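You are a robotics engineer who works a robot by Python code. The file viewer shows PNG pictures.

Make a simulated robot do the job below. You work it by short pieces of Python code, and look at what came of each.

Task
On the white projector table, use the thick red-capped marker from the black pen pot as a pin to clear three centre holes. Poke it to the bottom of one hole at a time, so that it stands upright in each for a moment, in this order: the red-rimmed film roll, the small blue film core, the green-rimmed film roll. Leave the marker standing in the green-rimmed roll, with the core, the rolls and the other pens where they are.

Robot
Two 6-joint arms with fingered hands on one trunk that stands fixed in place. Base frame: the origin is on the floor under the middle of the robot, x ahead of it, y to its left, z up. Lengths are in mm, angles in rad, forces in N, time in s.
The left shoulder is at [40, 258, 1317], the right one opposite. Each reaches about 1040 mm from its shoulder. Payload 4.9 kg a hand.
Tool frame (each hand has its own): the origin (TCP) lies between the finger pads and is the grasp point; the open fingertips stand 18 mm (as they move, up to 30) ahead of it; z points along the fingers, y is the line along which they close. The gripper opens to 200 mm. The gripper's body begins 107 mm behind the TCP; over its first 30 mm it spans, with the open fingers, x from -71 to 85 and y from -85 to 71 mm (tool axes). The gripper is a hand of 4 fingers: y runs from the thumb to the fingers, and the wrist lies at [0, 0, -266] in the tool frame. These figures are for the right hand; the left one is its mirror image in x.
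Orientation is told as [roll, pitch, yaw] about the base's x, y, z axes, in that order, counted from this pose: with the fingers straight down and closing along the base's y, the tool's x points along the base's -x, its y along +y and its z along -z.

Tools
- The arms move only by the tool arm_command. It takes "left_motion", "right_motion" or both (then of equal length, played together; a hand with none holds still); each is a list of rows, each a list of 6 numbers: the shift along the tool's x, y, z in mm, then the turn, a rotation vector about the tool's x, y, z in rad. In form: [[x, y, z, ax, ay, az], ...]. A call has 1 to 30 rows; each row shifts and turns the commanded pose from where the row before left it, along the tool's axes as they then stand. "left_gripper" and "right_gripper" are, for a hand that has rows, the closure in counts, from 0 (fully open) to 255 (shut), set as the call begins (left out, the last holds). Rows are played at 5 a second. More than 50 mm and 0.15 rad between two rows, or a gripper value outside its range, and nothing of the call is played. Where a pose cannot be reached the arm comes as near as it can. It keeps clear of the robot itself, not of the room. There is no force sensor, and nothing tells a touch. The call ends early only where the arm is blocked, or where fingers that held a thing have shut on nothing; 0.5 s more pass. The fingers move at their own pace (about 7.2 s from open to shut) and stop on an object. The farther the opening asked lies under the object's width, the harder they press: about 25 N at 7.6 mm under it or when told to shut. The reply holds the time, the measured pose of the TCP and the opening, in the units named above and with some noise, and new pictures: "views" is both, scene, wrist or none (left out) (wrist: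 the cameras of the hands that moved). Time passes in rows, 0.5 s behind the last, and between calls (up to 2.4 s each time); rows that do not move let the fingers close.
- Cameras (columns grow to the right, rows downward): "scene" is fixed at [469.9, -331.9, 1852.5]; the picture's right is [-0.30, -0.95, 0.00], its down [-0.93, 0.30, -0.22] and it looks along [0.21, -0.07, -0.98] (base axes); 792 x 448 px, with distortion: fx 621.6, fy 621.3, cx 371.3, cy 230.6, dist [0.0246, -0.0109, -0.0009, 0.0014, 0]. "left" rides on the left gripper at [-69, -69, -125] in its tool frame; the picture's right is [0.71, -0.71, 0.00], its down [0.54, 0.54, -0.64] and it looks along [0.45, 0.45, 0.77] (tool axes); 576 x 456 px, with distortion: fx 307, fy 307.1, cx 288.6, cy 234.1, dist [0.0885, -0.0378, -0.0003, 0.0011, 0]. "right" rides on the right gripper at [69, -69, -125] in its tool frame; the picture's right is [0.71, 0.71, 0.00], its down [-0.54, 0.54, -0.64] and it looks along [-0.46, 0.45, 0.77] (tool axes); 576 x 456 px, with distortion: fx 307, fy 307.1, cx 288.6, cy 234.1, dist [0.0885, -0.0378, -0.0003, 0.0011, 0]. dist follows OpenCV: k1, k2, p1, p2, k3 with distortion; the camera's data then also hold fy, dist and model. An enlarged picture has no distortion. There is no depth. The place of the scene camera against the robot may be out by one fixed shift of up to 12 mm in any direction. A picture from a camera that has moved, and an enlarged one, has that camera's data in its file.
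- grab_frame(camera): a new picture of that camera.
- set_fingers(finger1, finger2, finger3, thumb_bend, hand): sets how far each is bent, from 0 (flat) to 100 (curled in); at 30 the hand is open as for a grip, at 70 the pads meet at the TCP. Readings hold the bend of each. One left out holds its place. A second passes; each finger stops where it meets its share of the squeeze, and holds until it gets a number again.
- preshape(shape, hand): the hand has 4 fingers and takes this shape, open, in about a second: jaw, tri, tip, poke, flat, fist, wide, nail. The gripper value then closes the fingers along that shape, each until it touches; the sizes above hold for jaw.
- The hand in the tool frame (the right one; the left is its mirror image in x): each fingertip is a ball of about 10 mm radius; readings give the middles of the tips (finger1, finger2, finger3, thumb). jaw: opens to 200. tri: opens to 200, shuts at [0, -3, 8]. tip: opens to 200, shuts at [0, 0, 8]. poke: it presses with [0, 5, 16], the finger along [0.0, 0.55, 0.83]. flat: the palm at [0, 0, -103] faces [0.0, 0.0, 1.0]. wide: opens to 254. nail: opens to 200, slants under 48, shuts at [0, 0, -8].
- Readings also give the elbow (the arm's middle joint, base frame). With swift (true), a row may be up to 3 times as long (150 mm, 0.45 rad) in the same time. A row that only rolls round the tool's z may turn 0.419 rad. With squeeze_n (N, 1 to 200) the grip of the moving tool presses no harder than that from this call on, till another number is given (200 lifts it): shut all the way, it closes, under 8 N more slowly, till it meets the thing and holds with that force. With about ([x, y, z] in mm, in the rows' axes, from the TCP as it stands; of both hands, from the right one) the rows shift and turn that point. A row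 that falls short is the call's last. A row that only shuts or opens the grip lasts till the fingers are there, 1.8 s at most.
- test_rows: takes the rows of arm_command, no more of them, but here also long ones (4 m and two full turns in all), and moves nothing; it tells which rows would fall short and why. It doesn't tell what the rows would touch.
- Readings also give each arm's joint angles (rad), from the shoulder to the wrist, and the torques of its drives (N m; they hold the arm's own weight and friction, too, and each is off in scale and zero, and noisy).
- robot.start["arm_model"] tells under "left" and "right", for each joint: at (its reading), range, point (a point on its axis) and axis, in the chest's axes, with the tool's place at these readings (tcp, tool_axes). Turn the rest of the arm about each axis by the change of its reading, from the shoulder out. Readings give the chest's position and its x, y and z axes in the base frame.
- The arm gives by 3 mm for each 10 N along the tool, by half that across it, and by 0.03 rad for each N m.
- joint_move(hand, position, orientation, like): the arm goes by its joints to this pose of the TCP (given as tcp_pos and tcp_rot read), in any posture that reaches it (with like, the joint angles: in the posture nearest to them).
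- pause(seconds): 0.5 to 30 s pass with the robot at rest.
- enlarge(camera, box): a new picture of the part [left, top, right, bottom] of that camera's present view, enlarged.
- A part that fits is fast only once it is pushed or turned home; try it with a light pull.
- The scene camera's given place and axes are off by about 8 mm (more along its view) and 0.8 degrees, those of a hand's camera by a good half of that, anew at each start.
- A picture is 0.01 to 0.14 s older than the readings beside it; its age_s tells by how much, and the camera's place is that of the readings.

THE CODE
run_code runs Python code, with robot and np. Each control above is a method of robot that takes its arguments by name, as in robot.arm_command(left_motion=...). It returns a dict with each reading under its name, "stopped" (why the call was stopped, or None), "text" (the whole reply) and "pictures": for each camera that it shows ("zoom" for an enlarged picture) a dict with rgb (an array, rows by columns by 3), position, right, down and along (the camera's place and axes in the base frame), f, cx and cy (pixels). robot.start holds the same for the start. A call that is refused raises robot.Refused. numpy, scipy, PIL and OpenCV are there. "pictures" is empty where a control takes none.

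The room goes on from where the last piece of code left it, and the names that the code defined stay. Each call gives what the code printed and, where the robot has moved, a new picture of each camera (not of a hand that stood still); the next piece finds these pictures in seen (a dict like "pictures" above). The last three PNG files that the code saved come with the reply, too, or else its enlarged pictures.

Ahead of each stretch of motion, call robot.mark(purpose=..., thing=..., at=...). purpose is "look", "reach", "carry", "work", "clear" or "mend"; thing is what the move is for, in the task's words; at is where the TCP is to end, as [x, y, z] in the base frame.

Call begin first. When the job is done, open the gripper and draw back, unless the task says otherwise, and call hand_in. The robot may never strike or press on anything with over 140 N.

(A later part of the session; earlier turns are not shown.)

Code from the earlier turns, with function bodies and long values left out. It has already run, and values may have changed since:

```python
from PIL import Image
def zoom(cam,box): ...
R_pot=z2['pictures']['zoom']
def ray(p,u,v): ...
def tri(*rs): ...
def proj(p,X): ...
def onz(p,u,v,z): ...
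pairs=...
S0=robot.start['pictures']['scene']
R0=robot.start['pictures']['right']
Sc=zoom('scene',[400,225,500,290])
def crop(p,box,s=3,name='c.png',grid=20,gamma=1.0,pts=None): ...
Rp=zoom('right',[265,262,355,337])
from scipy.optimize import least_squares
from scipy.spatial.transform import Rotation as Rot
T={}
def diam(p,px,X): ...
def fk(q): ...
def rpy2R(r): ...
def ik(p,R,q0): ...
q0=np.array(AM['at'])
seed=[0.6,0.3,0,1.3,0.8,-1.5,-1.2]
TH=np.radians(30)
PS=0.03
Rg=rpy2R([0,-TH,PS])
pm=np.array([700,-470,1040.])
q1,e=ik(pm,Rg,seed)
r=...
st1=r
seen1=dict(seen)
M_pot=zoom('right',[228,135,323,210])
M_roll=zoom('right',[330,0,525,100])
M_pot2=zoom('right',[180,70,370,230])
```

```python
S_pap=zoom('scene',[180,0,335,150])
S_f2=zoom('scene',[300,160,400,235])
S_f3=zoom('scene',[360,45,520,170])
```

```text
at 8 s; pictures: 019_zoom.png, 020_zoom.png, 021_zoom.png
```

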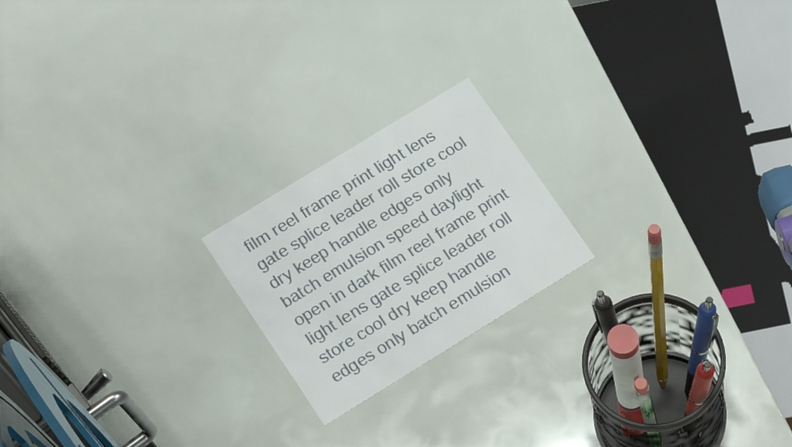

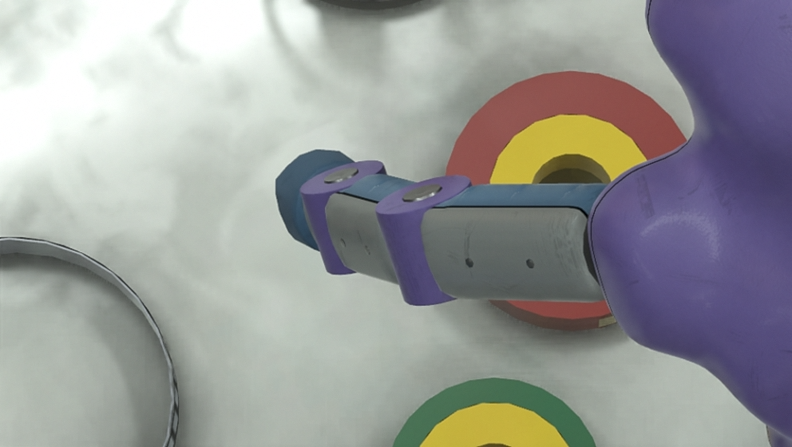

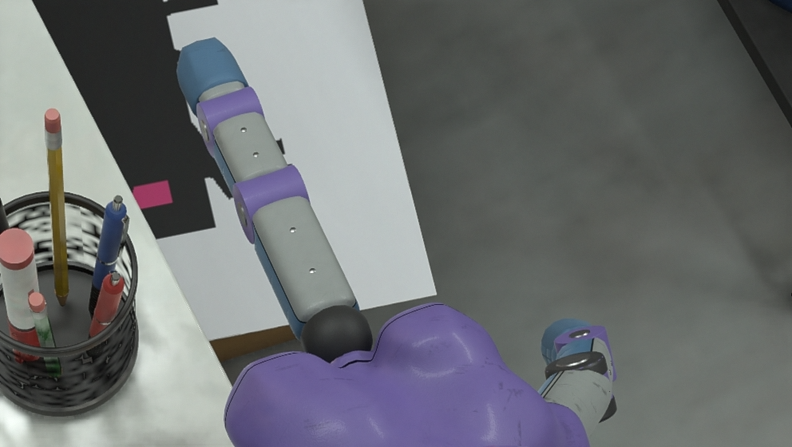

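```python
OBS=[]  # (name, pic, u, v, sigma_px)
def add(name,p,u,v,s=1.0): OBS.append((name,p,u,v,s))
for k in ['marker_top','green_top','yellow_top','black_top','blue_top','red_top','redroll','greenroll','core']:
    for a in pairs[k]: add(k,*a)
for k,(u,v) in dict(marker_top=(348,305.5),green_top=(424,400),yellow_top=(56.5,389),black_top=(274,370),blue_top=(137.5,169),red_top=(294.5,154)).items(): add(k,M_pot,u,v)
add('redroll',M_roll,124.7,114.5);add('greenroll',M_roll,426,98.5)
add('pFR',S_pap,468.5,77.5);add('pFL',S_pap,201.5,239);add('pNL',S_pap,325,425);add('pNR',S_pap,594,257.5)
add('pFR',M_pot2,195,299);add('pFL',M_pot2,417,432.5);add('pNL',M_pot2,530.5,363);add('pFR',M_pot,90,249,2)
add('pNL',R_pot,566.5,205);add('pFL',R_pot,527,340)
def isscene(p): return abs(p['position'][2]-1852.5)<1
def pkey(p): return tuple(np.round(p['position'],1))
def Rc(p):
    M=np.stack([p['right'],p['down'],p['along']],1);U,_,V=np.linalg.svd(M);return U@V
CAL={}
def corr(p,cal=None):
    cal=cal or CAL
    c=cal['scene'] if isscene(p) else cal['hand']+cal.get(pkey(p),np.zeros(6))
    R=Rc(p);q=dict(p);q['position']=p['position']+R@c[:3];R2=R@Rot.from_rotvec(c[3:]).as_matrix()
    q['right'],q['down'],q['along']=R2.T
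    return q
KNOWN=[]  # (pic, X, u, v, sigma)
def ba(verbose=True):
    names=sorted({o[0] for o in OBS});keys=sorted({pkey(o[1]) for o in OBS if not isscene(o[1])})
    X0=[]
    for n in names:
        os_=[o for o in OBS if o[0]==n]
        X0.append(tri(*[ray(*o[1:4]) for o in os_])[0] if len({pkey(o[1]) for o in os_})>1 else onz(*os_[0][1:4],750))
    def un(x):
        cal={'scene':x[:6],'hand':x[6:12]}
        for i,k in enumerate(keys): cal[k]=x[12+6*i:18+6*i]
        return cal,dict(zip(names,x[12+6*len(keys):].reshape(-1,3)))
    def f(x):
        cal,X=un(x);res=[]
        for n,p,u,v,s in OBS: res+=list((proj(corr(p,cal),X[n])[0]-[u,v])/s)
        for p,XX,u,v,s in KNOWN:
            c2=dict(scene=cal['scene'],hand=cal['hand']);res+=list((proj(corr(p,c2),XX)[0]-[u,v])/s)
        res+=list(cal['scene']/[8,8,10,.01,.01,.01])+list(cal['hand']/[3,3,4,.006,.006,.006])
        for k in keys: res+=list(cal[k]/[.3,.3,.3,.001,.001,.001])
        zs=[X[n][2] for n in names if n.startswith('p') and n[1] in 'FN']
        res+=list((np.array(zs)-np.mean(zs))/.2)
        return np.array(res)
    x0=np.r_[np.zeros(12+6*len(keys)),np.ravel(X0)]
    sc=np.r_[np.tile([1,1,1,.002,.002,.002],2+len(keys)),np.ones(3*len(names))]
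    s=least_squares(f,x0,x_scale=sc,loss='soft_l1',f_scale=2)
    cal,X=un(s.x);sd=np.sqrt(np.diag(np.linalg.inv(s.jac.T@s.jac)));cs,Xs=un(sd)
    CAL.clear();CAL.update(cal)
    if verbose:
        print('cost',s.cost,'n',len(s.fun)-len(x0),'max',np.abs(s.fun).max())
        for k in cal: print(k,cal[k][:3],cal[k][3:]*1000,'+-',cs[k][:3],cs[k][3:]*1000)
        for n in names: print(n,X[n],'+-',Xs[n])
    return X
X=ba()
Rt=rpy2R(st1['right_tcp_rot'])
for i,pic in ((1,S_f2),(2,S_f3),(3,S_f3)):
    w=np.array(st1['right_tcp_pos'])+Rt@np.array(st1['right_fingertips'][i]);print(i,proj(corr(pic),w),proj(pic,w))
w=np.array(robot.start['right_tcp_pos'])+rpy2R(robot.start['right_tcp_rot'])@np.array(robot.start['right_fingertips'][1]);print(proj(corr(Sc),w),proj(Sc,w))
```

```text
cost 6.9491030798908575 n 37 max 1.6104191752186807
scene [2.06 2.52 1.16] [-7.51 -0.77  4.11] +- [5.41 4.64 5.46] [4.75 4.84 3.96]
hand [-1.59 -0.47  2.25] [ 3.54  4.04 -3.08] +- [2.37 2.15 2.98] [3.49 2.66 3.69]
(np.float64(392.6), np.float64(-580.4), np.float64(1206.8)) [ 0.01 -0.03  0.01] [-0.04  0.25 -0.03] +- [0.3 0.3 0.3] [0.95 0.98 0.92]
(np.float64(578.4), np.float64(-542.6), np.float64(1113.9)) [-0.02  0.02  0.01] [ 0.14 -0.14 -0.05] +- [0.3 0.3 0.3] [0.95 0.97 0.92]
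black_top [ 893.98 -391.46  902.42] +- [3.34 2.94 3.7 ]
blue_top [ 871.61 -447.15  902.82] +- [3.3  2.88 3.74]
core [ 631.25 -493.07  772.32] +- [2.59 2.67 4.54]
green_top [ 825.68 -395.21  932.39] +- [2.97 2.81 3.57]
greenroll [ 671.96 -388.43  772.81] +- [2.4  2.68 4.33]
marker_top [ 867.37 -395.91  896.43] +- [3.2  2.88 3.72]
pFL [1072.68 -170.55  755.53] +- [4.66 3.88 4.52]
pFR [1129.23 -363.15  755.58] +- [5.16 3.55 4.53]
pNL [ 929.   -212.27  755.58] +- [3.54 3.42 4.52]
pNR [ 984.1  -403.89  755.56] +- [4.08 3.23 4.53]
red_top [ 836.59 -434.58  902.43] +- [3.1  2.81 3.73]
redroll [ 749.88 -438.02  772.53] +- [2.81 2.74 4.39]
yellow_top [ 906.42 -427.92  932.38] +- [3.46 2.94 3.59]
1 [[331.77 182.69]] [[339.22 221.19]]
2 [[206.29  57.99]] [[212.63  84.15]]
3 [[567.72 340.33]] [[571.53 366.09]]
[[398.55 354.92]] [[404.58 402.65]]
at 8 s; pictures: none, as the robot has not moved
```

```python
from scipy.spatial.transform import Slerp
CMD={'p':pm.copy(),'R':Rg.copy()}
def rows_for(ps,Rs=None):
    p=CMD['p'].copy();R=CMD['R'].copy();rows=[]
    for i,pn in enumerate(ps):
        Rn=R if Rs is None else Rs[i]
        rows.append(np.r_[R.T@(pn-p),Rot.from_matrix(R.T@Rn).as_rotvec()].tolist());p=np.array(pn,float);R=Rn
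    return rows,p,R
def show(r):
    for k in ('stopped','clock','right_tcp_pos','right_tcp_rot','right_gripper_width','right_bend','right_fingertips','right_joint angles','right_joint torques'): print(k,r[k])
def go(ps,Rs=None,**kw):
    rows,p,R=rows_for(ps,Rs)
    r=robot.arm_command(right_motion=rows,**kw);CMD['p']=p;CMD['R']=R;print('cmd',p);show(r);return r
def ease(n):
    s=np.arange(1,n+1)/n;return s*s*(3-2*s)
def bez(cps,n):
    out=[]
    for s in ease(n):
        c=[np.array(a,float) for a in cps]
        while len(c)>1: c=[a*(1-s)+b*s for a,b in zip(c,c[1:])]
        out.append(c[0])
    return out
path=bez([CMD['p'],[830,-396,1010],[855,-396,940]],27)
print(robot.test_rows(right_motion=rows_for(path)[0])['text'])
robot.mark(purpose='reach',thing='thick red-capped marker',at=[862,-396,888])
r=go(path,right_gripper=209)
```

```text
every row is in reach
right fingertips at the last pose, as now bent (base frame): [[725.0, -400.0, 878.0], [856.0, -287.0, 933.0], [974.0, -393.0, 1022.0], [862.0, -506.0, 933.0]]
cmd [ 855. -396.  940.]
stopped None
clock 13.9
right_tcp_pos [855.1, -395.7, 939.9]
right_tcp_rot [0.005, -0.522, 0.024]
right_gripper_width 35.7
right_bend [0.0, 63.0, 0.0, 63.0]
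right_fingertips [[144.5, -0.4, -11.1], [0.4, 27.0, 8.2], [-144.5, 0.0, -11.1], [-0.4, -27.2, 8.5]]
right_joint angles [0.843, 0.23, 0.0, 0.976, 0.703, -1.564, -1.269]
right_joint torques [33.38, 6.37, -0.8, 10.61, 0.12, 0.43, 0.15]
at 14 s; pictures: scene, right
```

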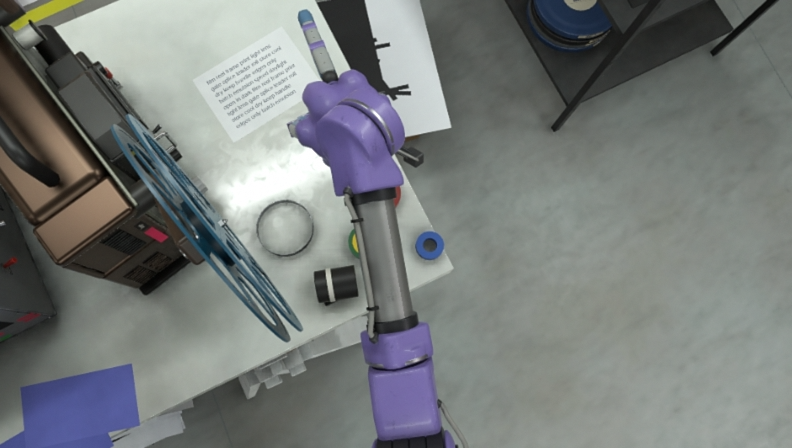

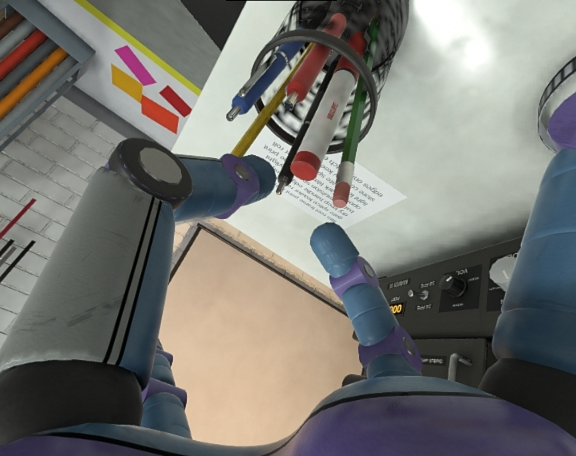

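```python
st2=r;seen2=dict(seen)
P_a=zoom('right',[215,80,415,230])
P_b=zoom('right',[225,135,385,280])
P_c=zoom('right',[265,140,360,215])
```

```text
at 14 s; pictures: 025_zoom.png, 026_zoom.png, 027_zoom.png
```

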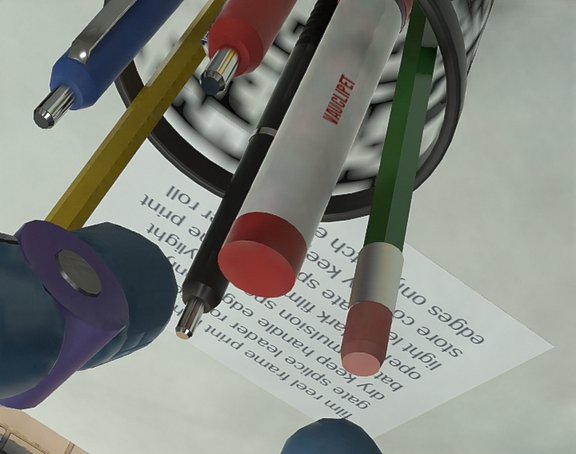

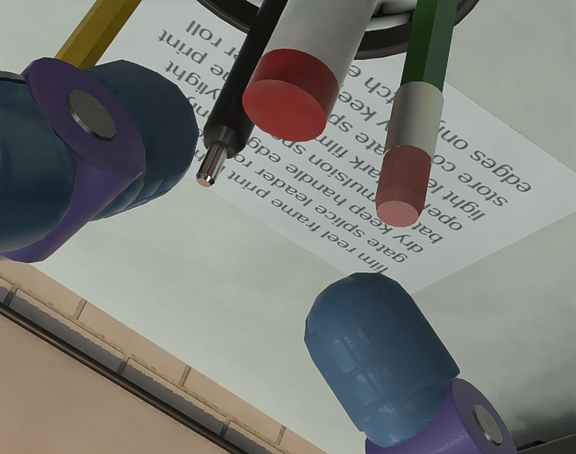

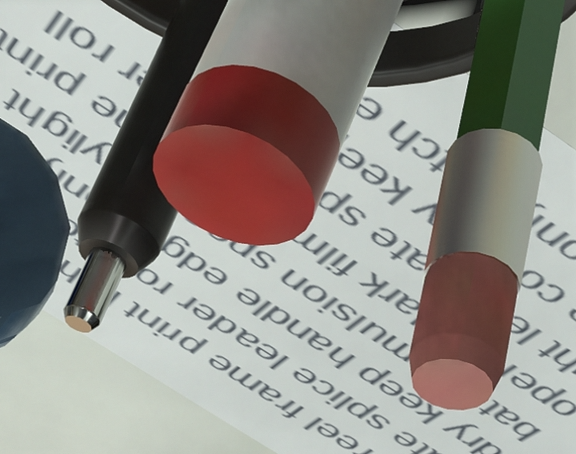

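```python
add('marker_top',P_c,233.5,184.5,1.5);add('green_top',P_c,452.5,384,1.5);add('black_top',P_c,78.5,324,1.5)
add('blue_top',P_a,42.5,119.5);add('red_top',P_a,210,86)
add('pNL',P_a,554.5,347);add('pFL',P_b,412,294,1.5)
X=ba()
Rt=rpy2R(st2['right_tcp_rot'])
tips=[np.array(st2['right_tcp_pos'])+Rt@np.array(st2['right_fingertips'][i]) for i in (1,3)]
for w in tips: print(w,proj(corr(P_b),w),proj(P_b,w),10*P_b['f']/((w-P_b['position'])@P_b['along']))
def sph(c,rad,cam,n=60):
    d=c-cam['position'];d/=np.linalg.norm(d);a=np.cross(d,[0,0,1.]);a/=np.linalg.norm(a);b=np.cross(d,a)
    t=np.linspace(0,2*np.pi,n,endpoint=False);return c+rad*(np.outer(np.cos(t),a)+np.outer(np.sin(t),b))
def circ(c,rad,n=60,ax=None):
    t=np.linspace(0,2*np.pi,n,endpoint=False)
    if ax is None: a,b=np.array([1.,0,0]),np.array([0,1.,0])
    else:
        a=np.cross([0,1.,0],ax);a/=np.linalg.norm(a);b=np.cross(ax,a)
    return np.array(c)+rad*(np.outer(np.cos(t),a)+np.outer(np.sin(t),b))
c=corr(P_b)
crop(P_b,[0,0,576,454],2,'a.png',gamma=0.7,pts=np.vstack([proj(c,sph(w,10,c)) for w in tips]+[proj(c,circ(X['marker_top'],8.4))]))
```

```text
cost 35.79628465081213 n 51 max 9.817094119809326
scene [-1.61  0.45 -1.04] [-8.99  2.8   3.86] +- [4.7  4.25 3.74] [4.27 4.08 3.31]
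hand [-1.86 -1.02  1.93] [ 3.1   2.85 -3.92] +- [2.3  1.76 2.87] [2.17 1.85 3.3 ]
(np.float64(392.6), np.float64(-580.4), np.float64(1206.8)) [-0.01 -0.03 -0.01] [ 0.    0.45 -0.02] +- [0.3 0.3 0.3] [0.92 0.98 0.89]
(np.float64(578.4), np.float64(-542.6), np.float64(1113.9)) [-0.02 -0.    0.04] [0.38 0.36 0.  ] +- [0.27 0.28 0.29] [0.88 0.87 0.87]
(np.float64(734.1), np.float64(-469.5), np.float64(1013.5)) [ 0.01  0.02 -0.02] [-0.3  -0.77 -0.09] +- [0.27 0.28 0.3 ] [0.94 1.   0.95]
black_top [ 895.35 -391.64  901.66] +- [1.91 2.69 2.87]
blue_top [ 873.02 -447.48  901.64] +- [1.94 2.67 2.9 ]
core [ 631.59 -493.81  771.29] +- [2.1 2.6 3.7]
green_top [ 827.06 -395.22  931.28] +- [1.75 2.62 2.81]
greenroll [ 672.43 -388.85  771.61] +- [1.84 2.57 3.31]
marker_top [ 868.7  -396.06  895.31] +- [1.87 2.66 2.88]
pFL [1072.72 -170.96  754.77] +- [2.81 3.18 3.28]
pFR [1130.34 -363.73  754.86] +- [3.25 3.02 3.28]
pNL [ 929.92 -212.37  754.87] +- [2.1  2.93 3.27]
pNR [ 984.97 -404.48  754.83] +- [2.64 2.89 3.28]
red_top [ 838.06 -434.82  901.35] +- [1.87 2.64 2.9 ]
redroll [ 750.54 -438.6   771.46] +- [2.03 2.61 3.33]
yellow_top [ 907.97 -428.13  931.49] +- [1.95 2.71 2.86]
[ 858.12 -368.58  932.71] [[354.92 342.99]] [[345.68 334.12]] 54.463187506690566
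[ 860.4  -422.74  932.61] [[126.92 160.7 ]] [[117.98 154.08]] 62.95228652592574
at 14 s; pictures: a.png
```

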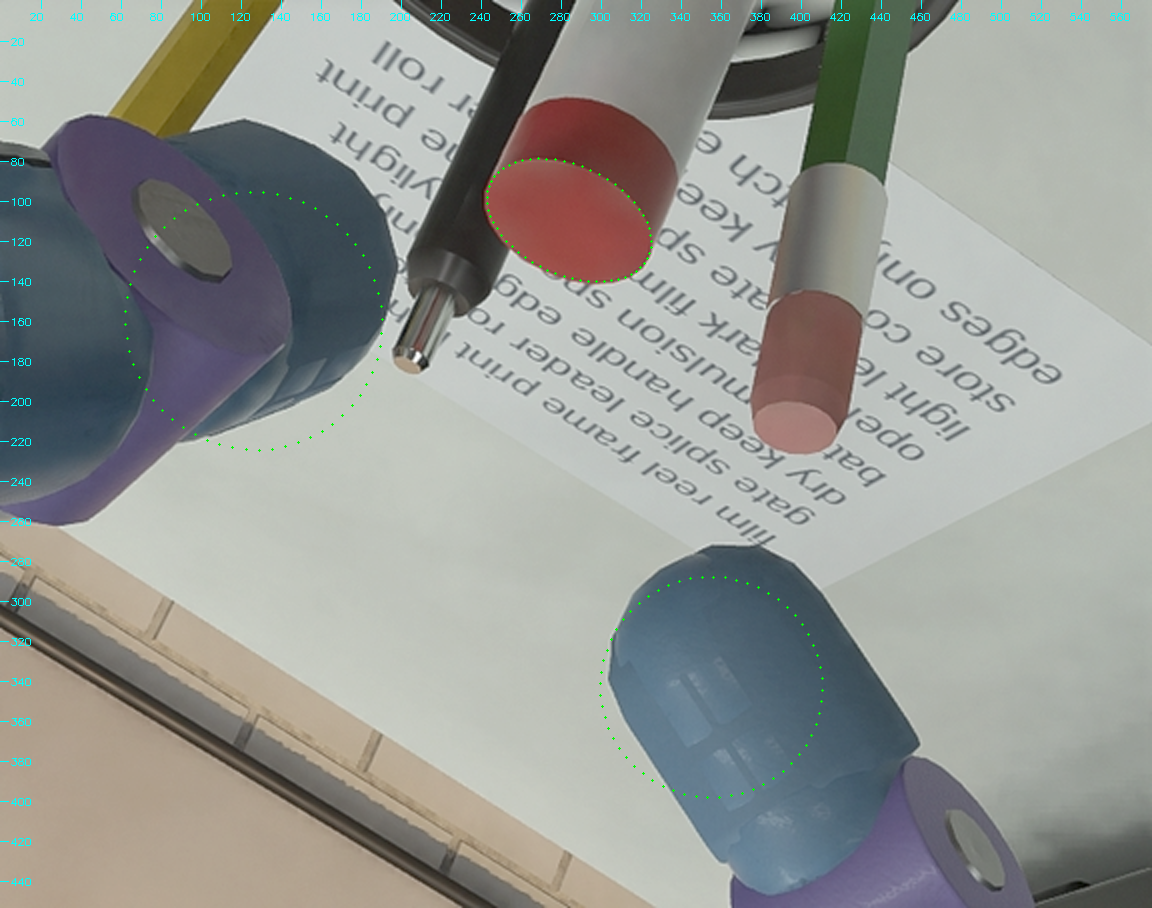

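```python
OBS[:]=[o for o in OBS if not(o[0]=='pFL' and o[1] is P_b)]
def tipw(st,i): return np.array(st['right_tcp_pos'])+rpy2R(st['right_tcp_rot'])@np.array(st['right_fingertips'][i])
X=ba()
KNOWN[:]=[(S_f2,tipw(st1,1),324,198,10),(S_f3,tipw(st1,2),209,65,7),(S_f3,tipw(st1,3),570,346,6),(Sc,tipw(robot.start,1),378,366,12),
 (P_b,tipw(st2,1),356,330,12),(P_b,tipw(st2,3),128,138,15)]
X=ba()
P_d=zoom('right',[105,125,285,235])
P_e=zoom('right',[300,215,440,385])
crop(R0,[0,0,576,456],2,'a.png',gamma=0.7)
Image.fromarray(P_d['rgb']).save('b.png');Image.fromarray(P_e['rgb']).save('c.png')
```

```text
cost 10.432210392685118 n 49 max 1.5282206537676188
scene [-0.93  0.13 -0.8 ] [-9.52  1.85  4.39] +- [4.67 4.19 3.73] [4.23 4.04 3.28]
hand [-1.88 -0.9   2.18] [ 3.67  3.9  -2.98] +- [2.3  1.76 2.88] [2.15 1.83 3.27]
(np.float64(392.6), np.float64(-580.4), np.float64(1206.8)) [-0.01 -0.03 -0.02] [-0.18  0.29  0.05] +- [0.3 0.3 0.3] [0.92 0.96 0.89]
(np.float64(578.4), np.float64(-542.6), np.float64(1113.9)) [-0.02 -0.02  0.05] [ 0.09 -0.02  0.08] +- [0.27 0.28 0.29] [0.87 0.85 0.87]
(np.float64(734.1), np.float64(-469.5), np.float64(1013.5)) [ 0.02  0.04 -0.02] [ 0.19 -0.17 -0.21] +- [0.27 0.28 0.3 ] [0.93 0.92 0.96]
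black_top [ 895.2  -391.4   901.48] +- [1.9  2.7  2.87]
blue_top [ 872.85 -447.23  901.49] +- [1.93 2.68 2.9 ]
core [ 631.44 -493.33  771.26] +- [2.09 2.61 3.7 ]
green_top [ 826.96 -395.03  931.2 ] +- [1.74 2.63 2.82]
greenroll [ 672.3  -388.44  771.6 ] +- [1.84 2.58 3.32]
marker_top [ 868.55 -395.82  895.17] +- [1.86 2.67 2.89]
pFL [1073.28 -170.58  754.84] +- [2.78 3.18 3.27]
pFR [1129.84 -363.45  754.89] +- [3.23 3.03 3.27]
pNL [ 929.5  -212.11  754.9 ] +- [2.09 2.93 3.26]
pNR [ 984.71 -404.11  754.88] +- [2.63 2.9  3.27]
red_top [ 837.92 -434.58  901.25] +- [1.86 2.65 2.91]
redroll [ 750.4  -438.18  771.35] +- [2.03 2.62 3.34]
yellow_top [ 907.81 -427.93  931.31] +- [1.95 2.72 2.87]
cost 13.361059931937305 n 61 max 1.3659251489453936
scene [ 0.89  0.07 -1.71] [-8.49  1.07  2.21] +- [3.62 3.74 2.94] [4.   3.87 2.73]
hand [-3.35  0.71  1.03] [ 3.12  4.73 -4.78] +- [0.97 1.26 1.55] [1.88 1.6  2.93]
(np.float64(392.6), np.float64(-580.4), np.float64(1206.8)) [ 0.01 -0.03 -0.03] [-0.15  0.35 -0.04] +- [0.29 0.29 0.3 ] [0.9  0.95 0.88]
(np.float64(578.4), np.float64(-542.6), np.float64(1113.9)) [-0.1  -0.07  0.09] [ 0.19 -0.15  0.09] +- [0.26 0.27 0.29] [0.84 0.84 0.87]
(np.float64(734.1), np.float64(-469.5), np.float64(1013.5)) [ 0.03  0.06 -0.06] [ 0.12 -0.13 -0.18] +- [0.27 0.28 0.29] [0.92 0.91 0.95]
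black_top [ 895.08 -392.06  904.14] +- [1.5  1.2  1.72]
blue_top [ 872.87 -447.84  904.18] +- [1.47 1.16 1.75]
core [ 632.02 -494.43  774.02] +- [1.67 1.21 2.75]
green_top [ 826.89 -395.83  933.8 ] +- [1.26 1.1  1.66]
greenroll [ 672.54 -389.62  774.38] +- [1.44 1.21 2.31]
marker_top [ 868.47 -396.54  897.84] +- [1.44 1.17 1.74]
pFL [1072.82 -171.11  757.52] +- [2.65 2.08 2.27]
pFR [1129.87 -363.74  757.56] +- [3.08 1.73 2.27]
pNL [ 929.23 -212.98  757.57] +- [1.93 1.76 2.25]
pNR [ 984.79 -404.58  757.55] +- [2.44 1.6  2.27]
red_top [ 837.94 -435.28  903.93] +- [1.37 1.12 1.76]
redroll [ 750.67 -439.12  774.1 ] +- [1.65 1.21 2.34]
yellow_top [ 907.71 -428.5   933.98] +- [1.5 1.2 1.7]
at 14 s; pictures: a.png, b.png, c.png
```

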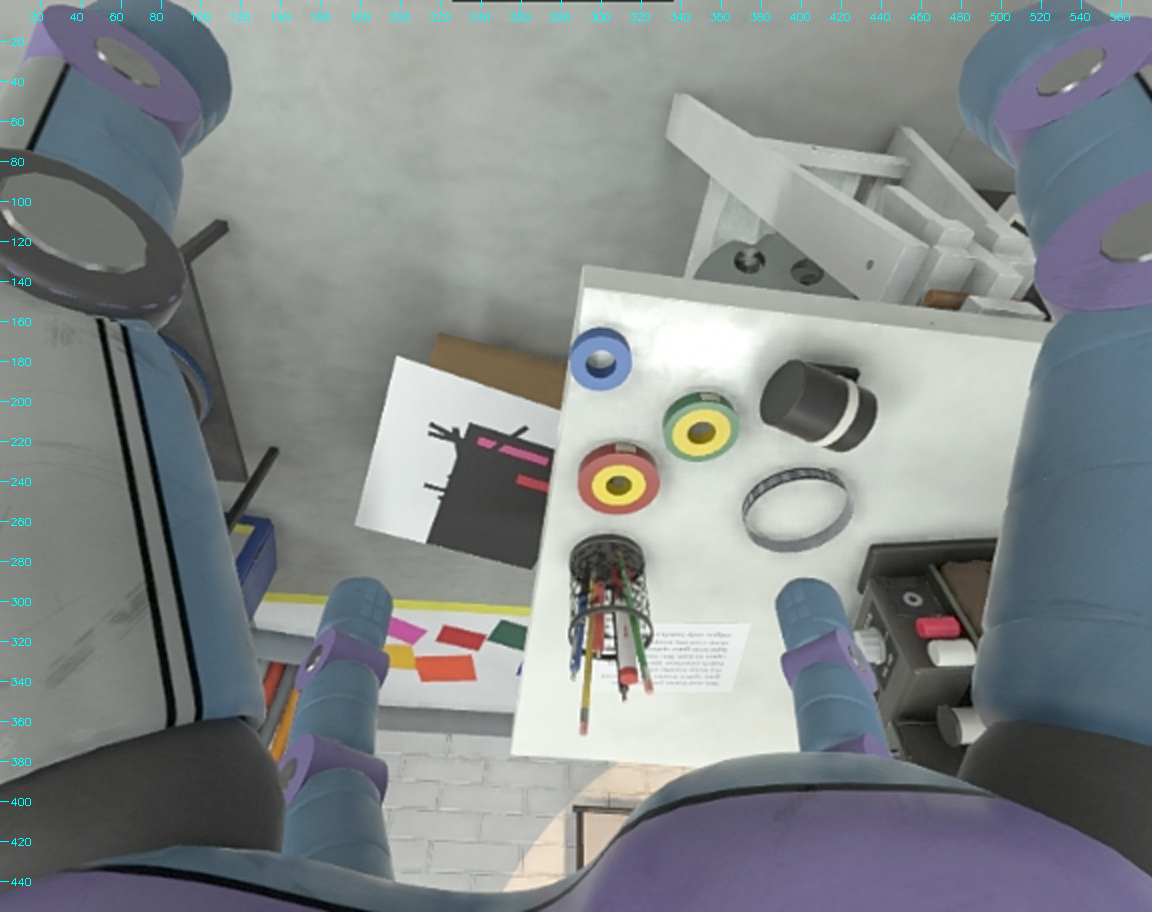

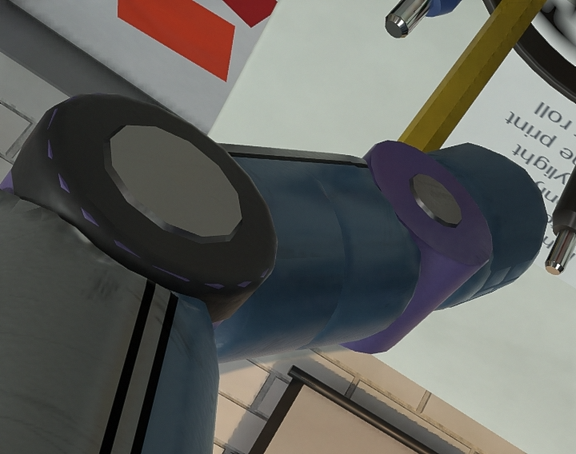

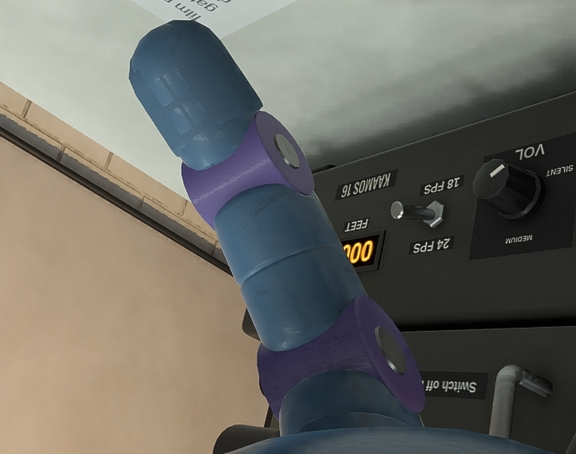

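```python
def tray(p,u,v,st):
    o,d=ray(corr(p),u,v);R=rpy2R(st['right_tcp_rot']);return R.T@(o-st['right_tcp_pos']),R.T@d
My=np.diag([1,-1,1.])
J={}
for n,a,b in (('distal',(P_d,437,198),(P_e,288,150)),('middle',(P_d,177,181),(P_e,392,348))):
    ra=tray(*a,st2);rb=tray(*b,st2)
    J[n],e=tri((My@ra[0],My@ra[1]),rb);print(n,J[n],e[0])
for k in ('marker_bot','green_bot','yellow_bot','rim','potbase'):
    a,b=pairs[k];T[k],e=tri(ray(corr(a[0]),*a[1:]),ray(corr(b[0]),*b[1:]));print(k,T[k],e[0])
T['red_bot']=onz(corr(Rp),227,79,761);T['blue_bot']=onz(corr(Rp),191,110,761);T['black_bot']=np.array([884,-402,761.])
pens={k:(T[k+'_bot'],X[k+'_top'],rr) for k,rr in (('green',3.8),('yellow',3.8),('red',5),('blue',5),('black',5))}
def clear(p,R,half):
    out={}
    for sg in (1,-1):
        dy=half-27
        ch=[np.array([0,half,9.]),np.array([0,J['distal'][1]+dy*.8,J['distal'][2]]),np.array([0,J['middle'][1]+dy*.5,J['middle'][2]])]
        pts=np.vstack([np.linspace(ch[0],ch[1],10),np.linspace(ch[1],ch[2],15)])*[1,sg,1];rad=np.r_[np.linspace(10.5,13.5,10),np.linspace(13.5,15,15)]
        W=p+pts@R.T
        for k,(a,b,rr) in pens.items():
            L=np.linspace(a,b,140);rl=np.full(140,rr,float)
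            if rr==5: rl[-9:]=2.3
            d=(np.linalg.norm(W[:,None]-L[None],axis=2)-rad[:,None]-rl[None]).min();out[k]=round(min(out.get(k,99),d),1)
    return out
for ps in (-0.1,-0.03,0.03,0.1):
  R=rpy2R([0,-TH,ps])
  for dz in (14,18,22):
    g=X['marker_top']-[0,0,dz];p=g-R@[0,0,8.5]
    print(ps,dz,p,{k:float(v) for k,v in clear(p,R,27).items()},{k:float(v) for k,v in clear(p,R,24).items()})
```

```text
distal [ 12.17  42.11 -13.22] [ 1.11 -0.02  0.55]
middle [ 10.75  67.4  -43.28] [ 0.2  -0.    0.13]
marker_bot [ 869.93 -396.59  764.59] [-0.27  0.4  -0.12]
green_bot [ 847.8  -405.26  761.82] [ 0.44 -0.63  0.19]
yellow_bot [ 887.15 -420.08  760.23] [ 0.11 -0.18  0.06]
rim [ 868.54 -412.13  853.68] [-0.22  0.37 -0.12]
potbase [ 869.75 -411.82  760.14] [-0.33  0.5  -0.16]
-0.1 14 [ 864.24 -396.11  891.2 ] {'green': 26.4, 'yellow': 21.2, 'red': -1.7, 'blue': 3.3, 'black': 17.0} {'green': 24.7, 'yellow': 21.3, 'red': -2.5, 'blue': 4.7, 'black': 15.1}
-0.1 18 [ 864.24 -396.11  887.2 ] {'green': 25.9, 'yellow': 20.8, 'red': -3.5, 'blue': 2.9, 'black': 17.0} {'green': 24.2, 'yellow': 20.8, 'red': -3.8, 'blue': 4.2, 'black': 15.0}
-0.1 22 [ 864.24 -396.11  883.2 ] {'green': 25.4, 'yellow': 20.3, 'red': -4.7, 'blue': 2.6, 'black': 17.0} {'green': 23.7, 'yellow': 20.3, 'red': -5.4, 'blue': 3.9, 'black': 15.0}
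-0.03 14 [ 864.22 -396.41  891.2 ] {'green': 28.1, 'yellow': 19.4, 'red': 1.0, 'blue': 0.7, 'black': 18.4} {'green': 26.4, 'yellow': 19.6, 'red': 0.7, 'blue': 2.3, 'black': 16.4}
-0.03 18 [ 864.22 -396.41  887.2 ] {'green': 27.6, 'yellow': 18.9, 'red': -0.5, 'blue': 0.2, 'black': 18.3} {'green': 25.9, 'yellow': 19.1, 'red': -1.0, 'blue': 1.6, 'black': 16.3}
-0.03 22 [ 864.22 -396.41  883.2 ] {'green': 27.1, 'yellow': 18.4, 'red': -1.5, 'blue': -0.1, 'black': 18.3} {'green': 25.4, 'yellow': 18.6, 'red': -2.3, 'blue': 1.2, 'black': 16.3}
0.03 14 [ 864.22 -396.67  891.2 ] {'green': 29.5, 'yellow': 17.8, 'red': 3.4, 'blue': -1.3, 'black': 19.5} {'green': 27.8, 'yellow': 18.2, 'red': 3.0, 'blue': 0.3, 'black': 17.5}
0.03 18 [ 864.22 -396.67  887.2 ] {'green': 29.0, 'yellow': 17.3, 'red': 2.1, 'blue': -2.1, 'black': 19.5} {'green': 27.2, 'yellow': 17.7, 'red': 1.5, 'blue': -0.7, 'black': 17.4}
0.03 22 [ 864.22 -396.67  883.2 ] {'green': 28.5, 'yellow': 16.8, 'red': 1.2, 'blue': -2.5, 'black': 19.5} {'green': 26.7, 'yellow': 17.2, 'red': 0.4, 'blue': -1.3, 'black': 17.4}
0.1 14 [ 864.24 -396.96  891.2 ] {'green': 29.2, 'yellow': 15.9, 'red': 6.3, 'blue': -3.6, 'black': 20.9} {'green': 27.3, 'yellow': 16.6, 'red': 5.7, 'blue': -1.8, 'black': 18.7}
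0.1 18 [ 864.24 -396.96  887.2 ] {'green': 29.0, 'yellow': 15.4, 'red': 5.2, 'blue': -4.8, 'black': 20.8} {'green': 27.1, 'yellow': 16.1, 'red': 4.4, 'blue': -3.2, 'black': 18.7}
0.1 22 [ 864.24 -396.96  883.2 ] {'green': 28.9, 'yellow': 14.9, 'red': 4.5, 'blue': -5.5, 'black': 20.6} {'green': 27.0, 'yellow': 15.6, 'red': 3.5, 'blue': -4.2, 'black': 18.5}
at 14 s; pictures: none, as the robot has not moved
```

```python
pg=np.array([863.7,-396.8,890.7])
robot.mark(purpose='reach',thing='thick red-capped marker',at=pg.tolist())
r=go(bez([CMD['p'],[863.7,-396.8,918],pg],9),right_gripper=217)
st3=r
G_a=zoom('right',[205,110,405,285])
G_b=zoom('right',[280,10,440,140])
```

```text
cmd [ 863.7 -396.8  890.7]
stopped None
clock 16.0
right_tcp_pos [863.2, -396.4, 890.8]
right_tcp_rot [0.004, -0.523, 0.026]
right_gripper_width 29.1
right_bend [0.0, 64.0, 0.0, 64.0]
right_fingertips [[144.5, 0.3, -13.2], [0.4, 24.0, 7.7], [-144.5, 0.0, -11.1], [-0.3, -25.3, 7.5]]
right_joint angles [0.857, 0.216, 0.0, 0.831, 0.635, -1.398, -1.358]
right_joint torques [33.74, 5.99, -0.77, 10.18, 0.1, 0.56, 0.24]
at 16 s; pictures: scene, right, 031_zoom.png, 032_zoom.png
```

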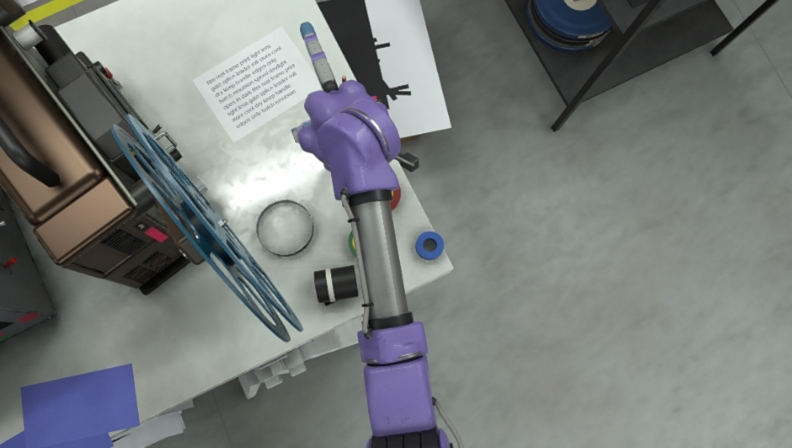

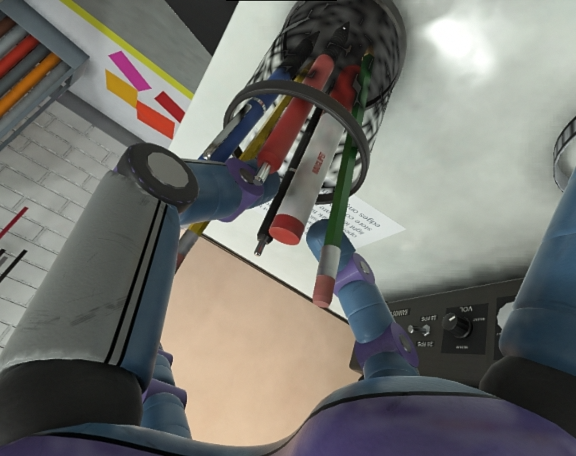

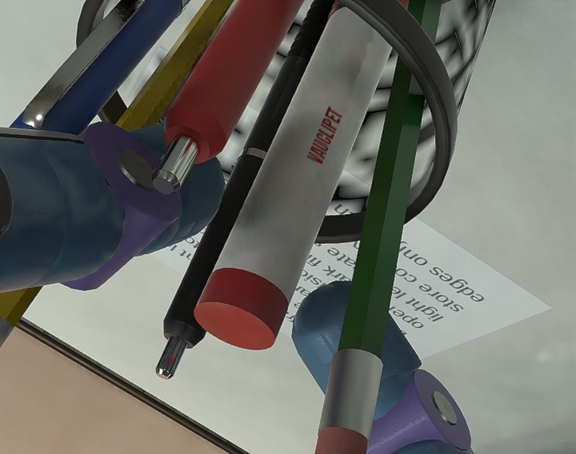

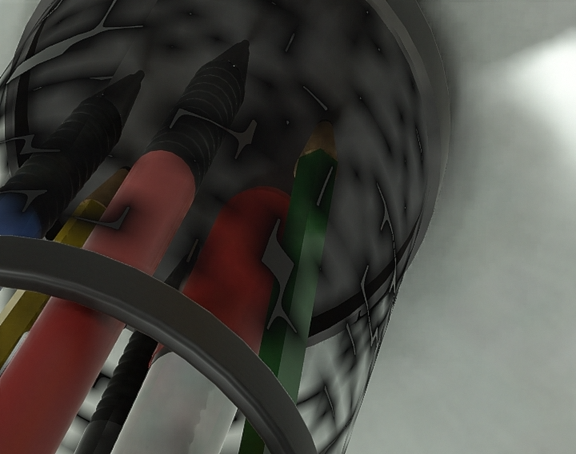

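```python
seen3=dict(seen)
c=corr(G_a)
for k in ('marker_top','red_top','black_top','pNL'): print(k,proj(c,X[k]))
t1,t3=tipw(st3,1),tipw(st3,3);print(t1,t3,(t1+t3)/2)
crop(G_a,[60,60,500,454],2,'a.png',gamma=0.7,pts=np.vstack([proj(c,sph(w,10,c)) for w in (t1,t3)]+[proj(c,circ(X['marker_top'],8.4)),proj(c,circ(X['marker_top']-[0,0,14],8.4)),proj(c,np.linspace(t1,t3,40))]))
c=corr(G_b)
crop(G_b,[100,100,400,454],3,'b.png',gamma=0.5,pts=np.vstack([proj(c,circ(X['marker_top']-[0,0,135],9.2)),proj(c,circ(X['marker_top']-[0,0,90],9.2))]))
```

```text
marker_top [[228.04 323.31]]
red_top [[155.37 182.34]]
black_top [[157.66 373.28]]
pNL [[549.35 305.51]]
[ 866.03 -372.29  884.01] [ 867.91 -421.56  884.36] [ 866.97 -396.92  884.19]
at 16 s; pictures: a.png, b.png
```

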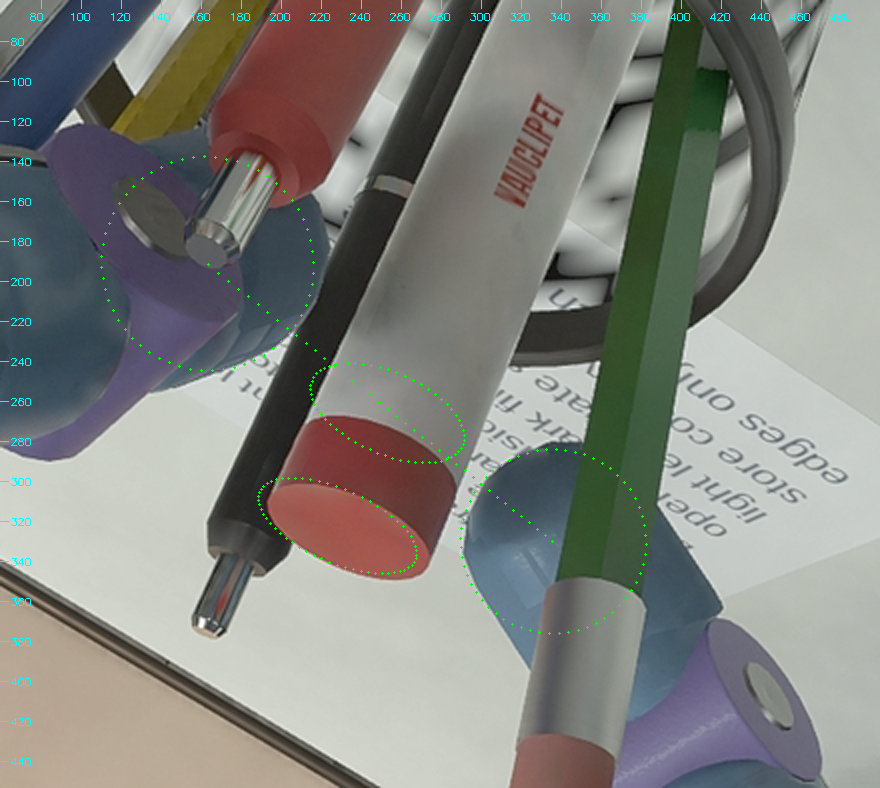

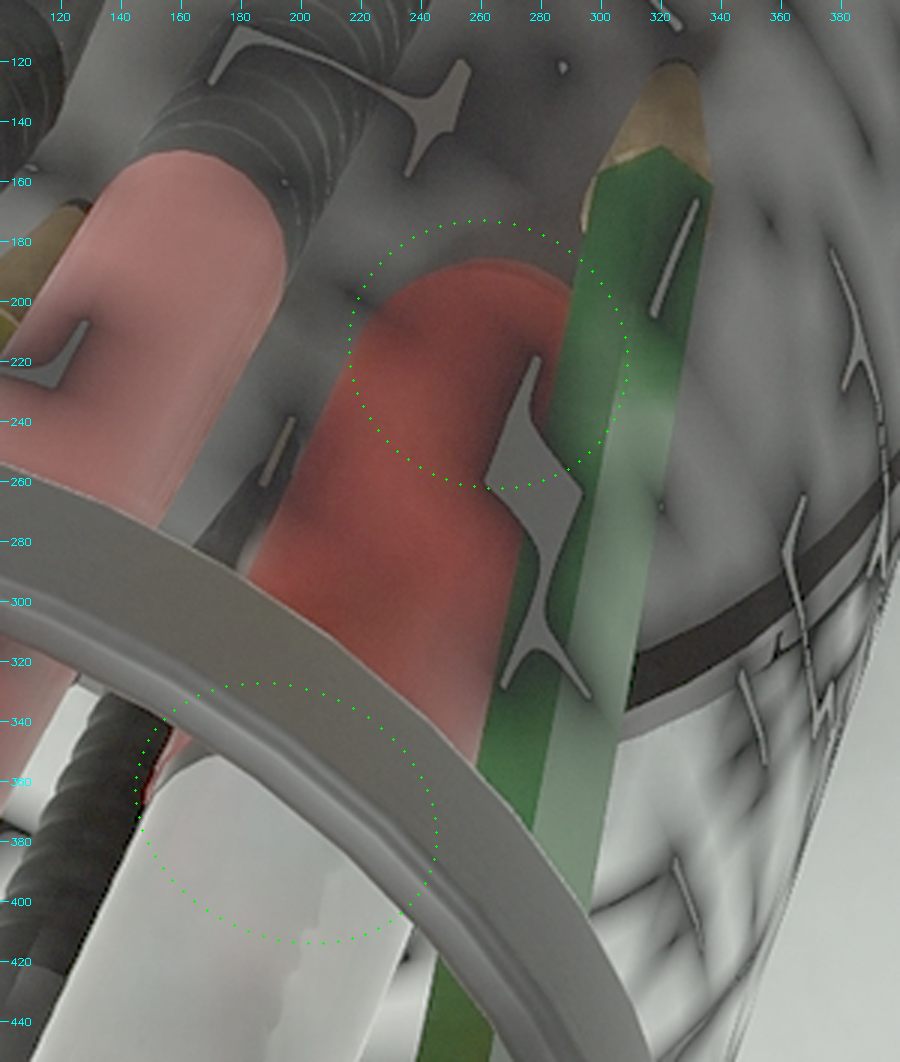

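```python
add('marker_top',G_a,234,325);add('red_top',G_a,163,183.5);add('black_top',G_a,162.5,373);add('pNL',G_a,552,307.5)
X=ba()
print('marker - tipmid',X['marker_top']-(t1+t3)/2)
```

```text
cost 16.855448800979786 n 69 max 1.514926692468407
scene [ 0.37 -2.15 -2.11] [-10.97   1.47   2.19] +- [3.48 3.57 2.81] [3.79 3.7  2.73]
hand [-3.76  0.54  0.89] [ 3.21  6.2  -3.72] +- [0.97 1.25 1.54] [1.7  1.51 2.86]
(np.float64(392.6), np.float64(-580.4), np.float64(1206.8)) [-0.   -0.05 -0.02] [ 0.07  0.33 -0.22] +- [0.29 0.3  0.29] [0.88 0.95 0.88]
(np.float64(578.4), np.float64(-542.6), np.float64(1113.9)) [-0.02 -0.05  0.09] [-0.09 -0.04  0.29] +- [0.26 0.27 0.29] [0.81 0.82 0.88]
(np.float64(734.1), np.float64(-469.5), np.float64(1013.5)) [ 0.36  0.11 -0.03] [-0.12  0.33  0.1 ] +- [0.28 0.24 0.28] [0.87 0.88 0.94]
(np.float64(742.0), np.float64(-469.0), np.float64(964.6)) [-0.43 -0.05 -0.04] [ 0.32 -0.54 -0.27] +- [0.3  0.25 0.29] [0.93 0.93 0.98]
black_top [ 895.   -391.82  903.76] +- [1.4  1.19 1.62]
blue_top [ 872.7  -447.67  903.89] +- [1.4  1.15 1.67]
core [ 631.51 -494.2   774.05] +- [1.61 1.2  2.7 ]
green_top [ 826.81 -395.64  933.58] +- [1.21 1.1  1.6 ]
greenroll [ 672.09 -389.38  774.36] +- [1.38 1.19 2.25]
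marker_top [ 868.18 -396.34  897.69] +- [1.35 1.16 1.64]
pFL [1071.76 -171.    757.86] +- [2.41 1.99 2.04]
pFR [1128.46 -363.49  757.9 ] +- [2.82 1.69 2.04]
pNL [ 928.4  -212.75  757.93] +- [1.73 1.7  2.03]
pNR [ 983.84 -404.27  757.9 ] +- [2.27 1.58 2.05]
red_top [ 837.81 -435.1   903.62] +- [1.33 1.11 1.68]
redroll [ 750.21 -438.88  774.04] +- [1.59 1.19 2.26]
yellow_top [ 907.59 -428.33  933.67] +- [1.42 1.19 1.62]
marker - tipmid [ 1.21  0.59 13.5 ]
at 16 s; pictures: none, as the robot has not moved
```

```python
robot.mark(purpose='reach',thing='thick red-capped marker',at=pg.tolist())
r=go([CMD['p']],right_gripper=255,squeeze_n=12)
st4=r
H_a=zoom('right',[205,110,405,285])
H_b=zoom('right',[280,10,440,140])
```

```text
cmd [ 863.7 -396.8  890.7]
stopped None
clock 17.5
right_tcp_pos [863.2, -396.3, 890.8]
right_tcp_rot [0.005, -0.525, 0.025]
right_gripper_width 12.6
right_bend [15.0, 68.0, 16.0, 67.0]
right_fingertips [[131.6, 0.2, -1.8], [0.1, 15.4, 8.0], [-128.6, -0.3, 1.1], [0.9, -16.0, 7.9]]
right_joint angles [0.855, 0.216, 0.0, 0.833, 0.635, -1.4, -1.358]
right_joint torques [34.63, 7.04, -0.71, 10.72, 0.21, 0.47, 0.23]
at 18 s; pictures: scene, right, 035_zoom.png, 036_zoom.png
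```

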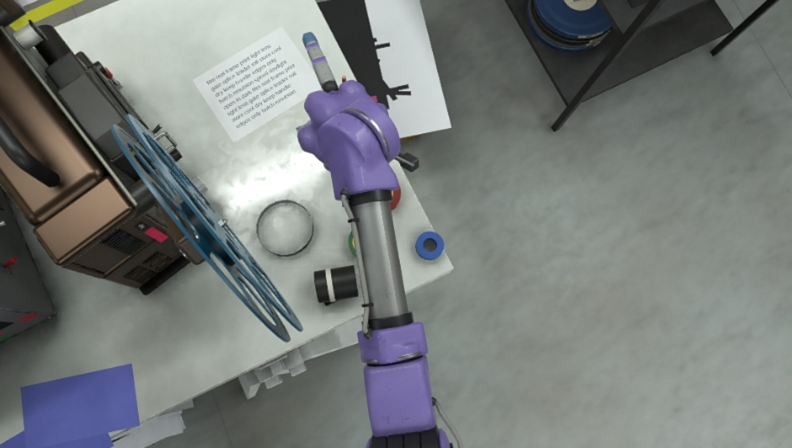

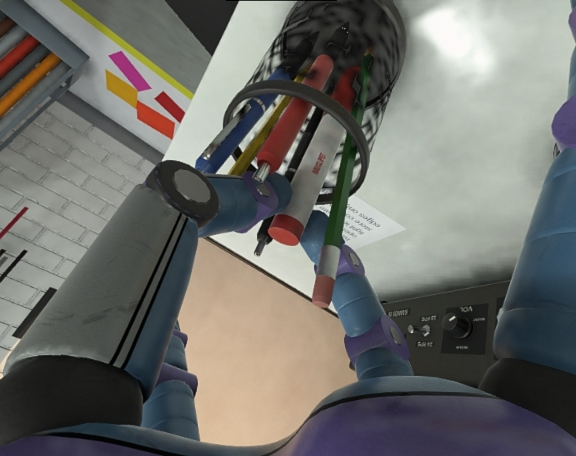

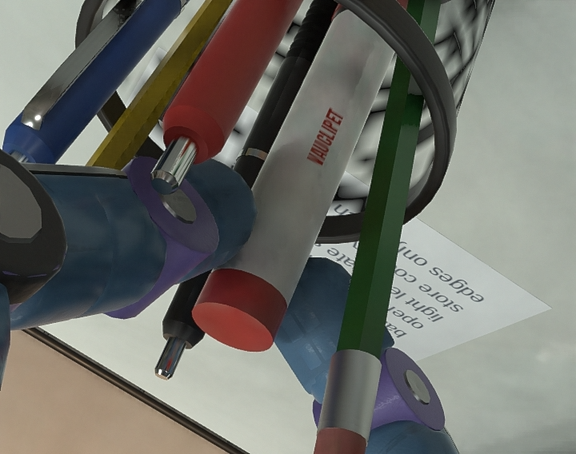

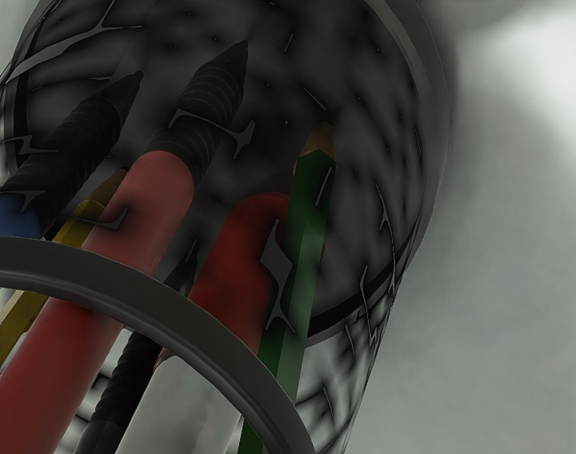

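```python
def bezd(cps,n=60):
    out=[]
    for s in np.linspace(0,1,n):
        c=[np.array(a,float) for a in cps]
        while len(c)>1: c=[a*(1-s)+b*s for a,b in zip(c,c[1:])]
        out.append(c[0])
    return np.array(out)
def along(segs,n):
    P=np.vstack([bezd(s) for s in segs]);d=np.r_[0,np.cumsum(np.linalg.norm(np.diff(P,axis=0),axis=1))]
    return [np.array([np.interp(s*d[-1],d,P[:,i]) for i in range(3)]) for s in ease(n)]
off=pg-X['marker_top']+[-1,-1.5,0]
hr=X['redroll']+off;hr[2]=919
def Z(p,z): return [p[0],p[1],z]
path=along([[pg,Z(pg,1045)],[Z(pg,1045),Z(pg,1105),Z(hr,1105),Z(hr,1020)],[Z(hr,1020),hr]],30)
print(hr,robot.test_rows(right_motion=rows_for(path)[0])['text'])
robot.mark(purpose='carry',thing='thick red-capped marker to the red-rimmed film roll',at=hr.tolist())
r=go(path)
st5=r
A_a=zoom('right',[205,110,405,285])
A_b=zoom('right',[280,10,440,140])
A_c=zoom('right',[310,28,405,103])
```

```text
[ 744.73 -440.84  919.  ] every row is in reach
right fingertips at the last pose, as now bent (base frame): [[629.0, -444.0, 855.0], [748.0, -426.0, 912.0], [857.0, -438.0, 983.0], [749.0, -457.0, 912.0]]
cmd [ 744.73 -440.84  919.  ]
stopped None
clock 23.9
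right_tcp_pos [744.8, -440.9, 917.9]
right_tcp_rot [0.002, -0.518, 0.031]
right_gripper_width 12.6
right_bend [26.0, 68.0, 22.0, 67.0]
right_fingertips [[114.9, 0.4, 6.3], [0.1, 15.4, 8.0], [-120.7, -0.6, 4.0], [0.9, -16.0, 7.9]]
right_joint angles [0.501, 0.419, 0.0, 1.429, 0.963, -1.707, -1.138]
right_joint torques [26.58, 11.03, -0.74, 9.85, 0.01, 0.47, 0.29]
at 24 s; pictures: scene, right, 040_zoom.png, 041_zoom.png, 042_zoom.png
```

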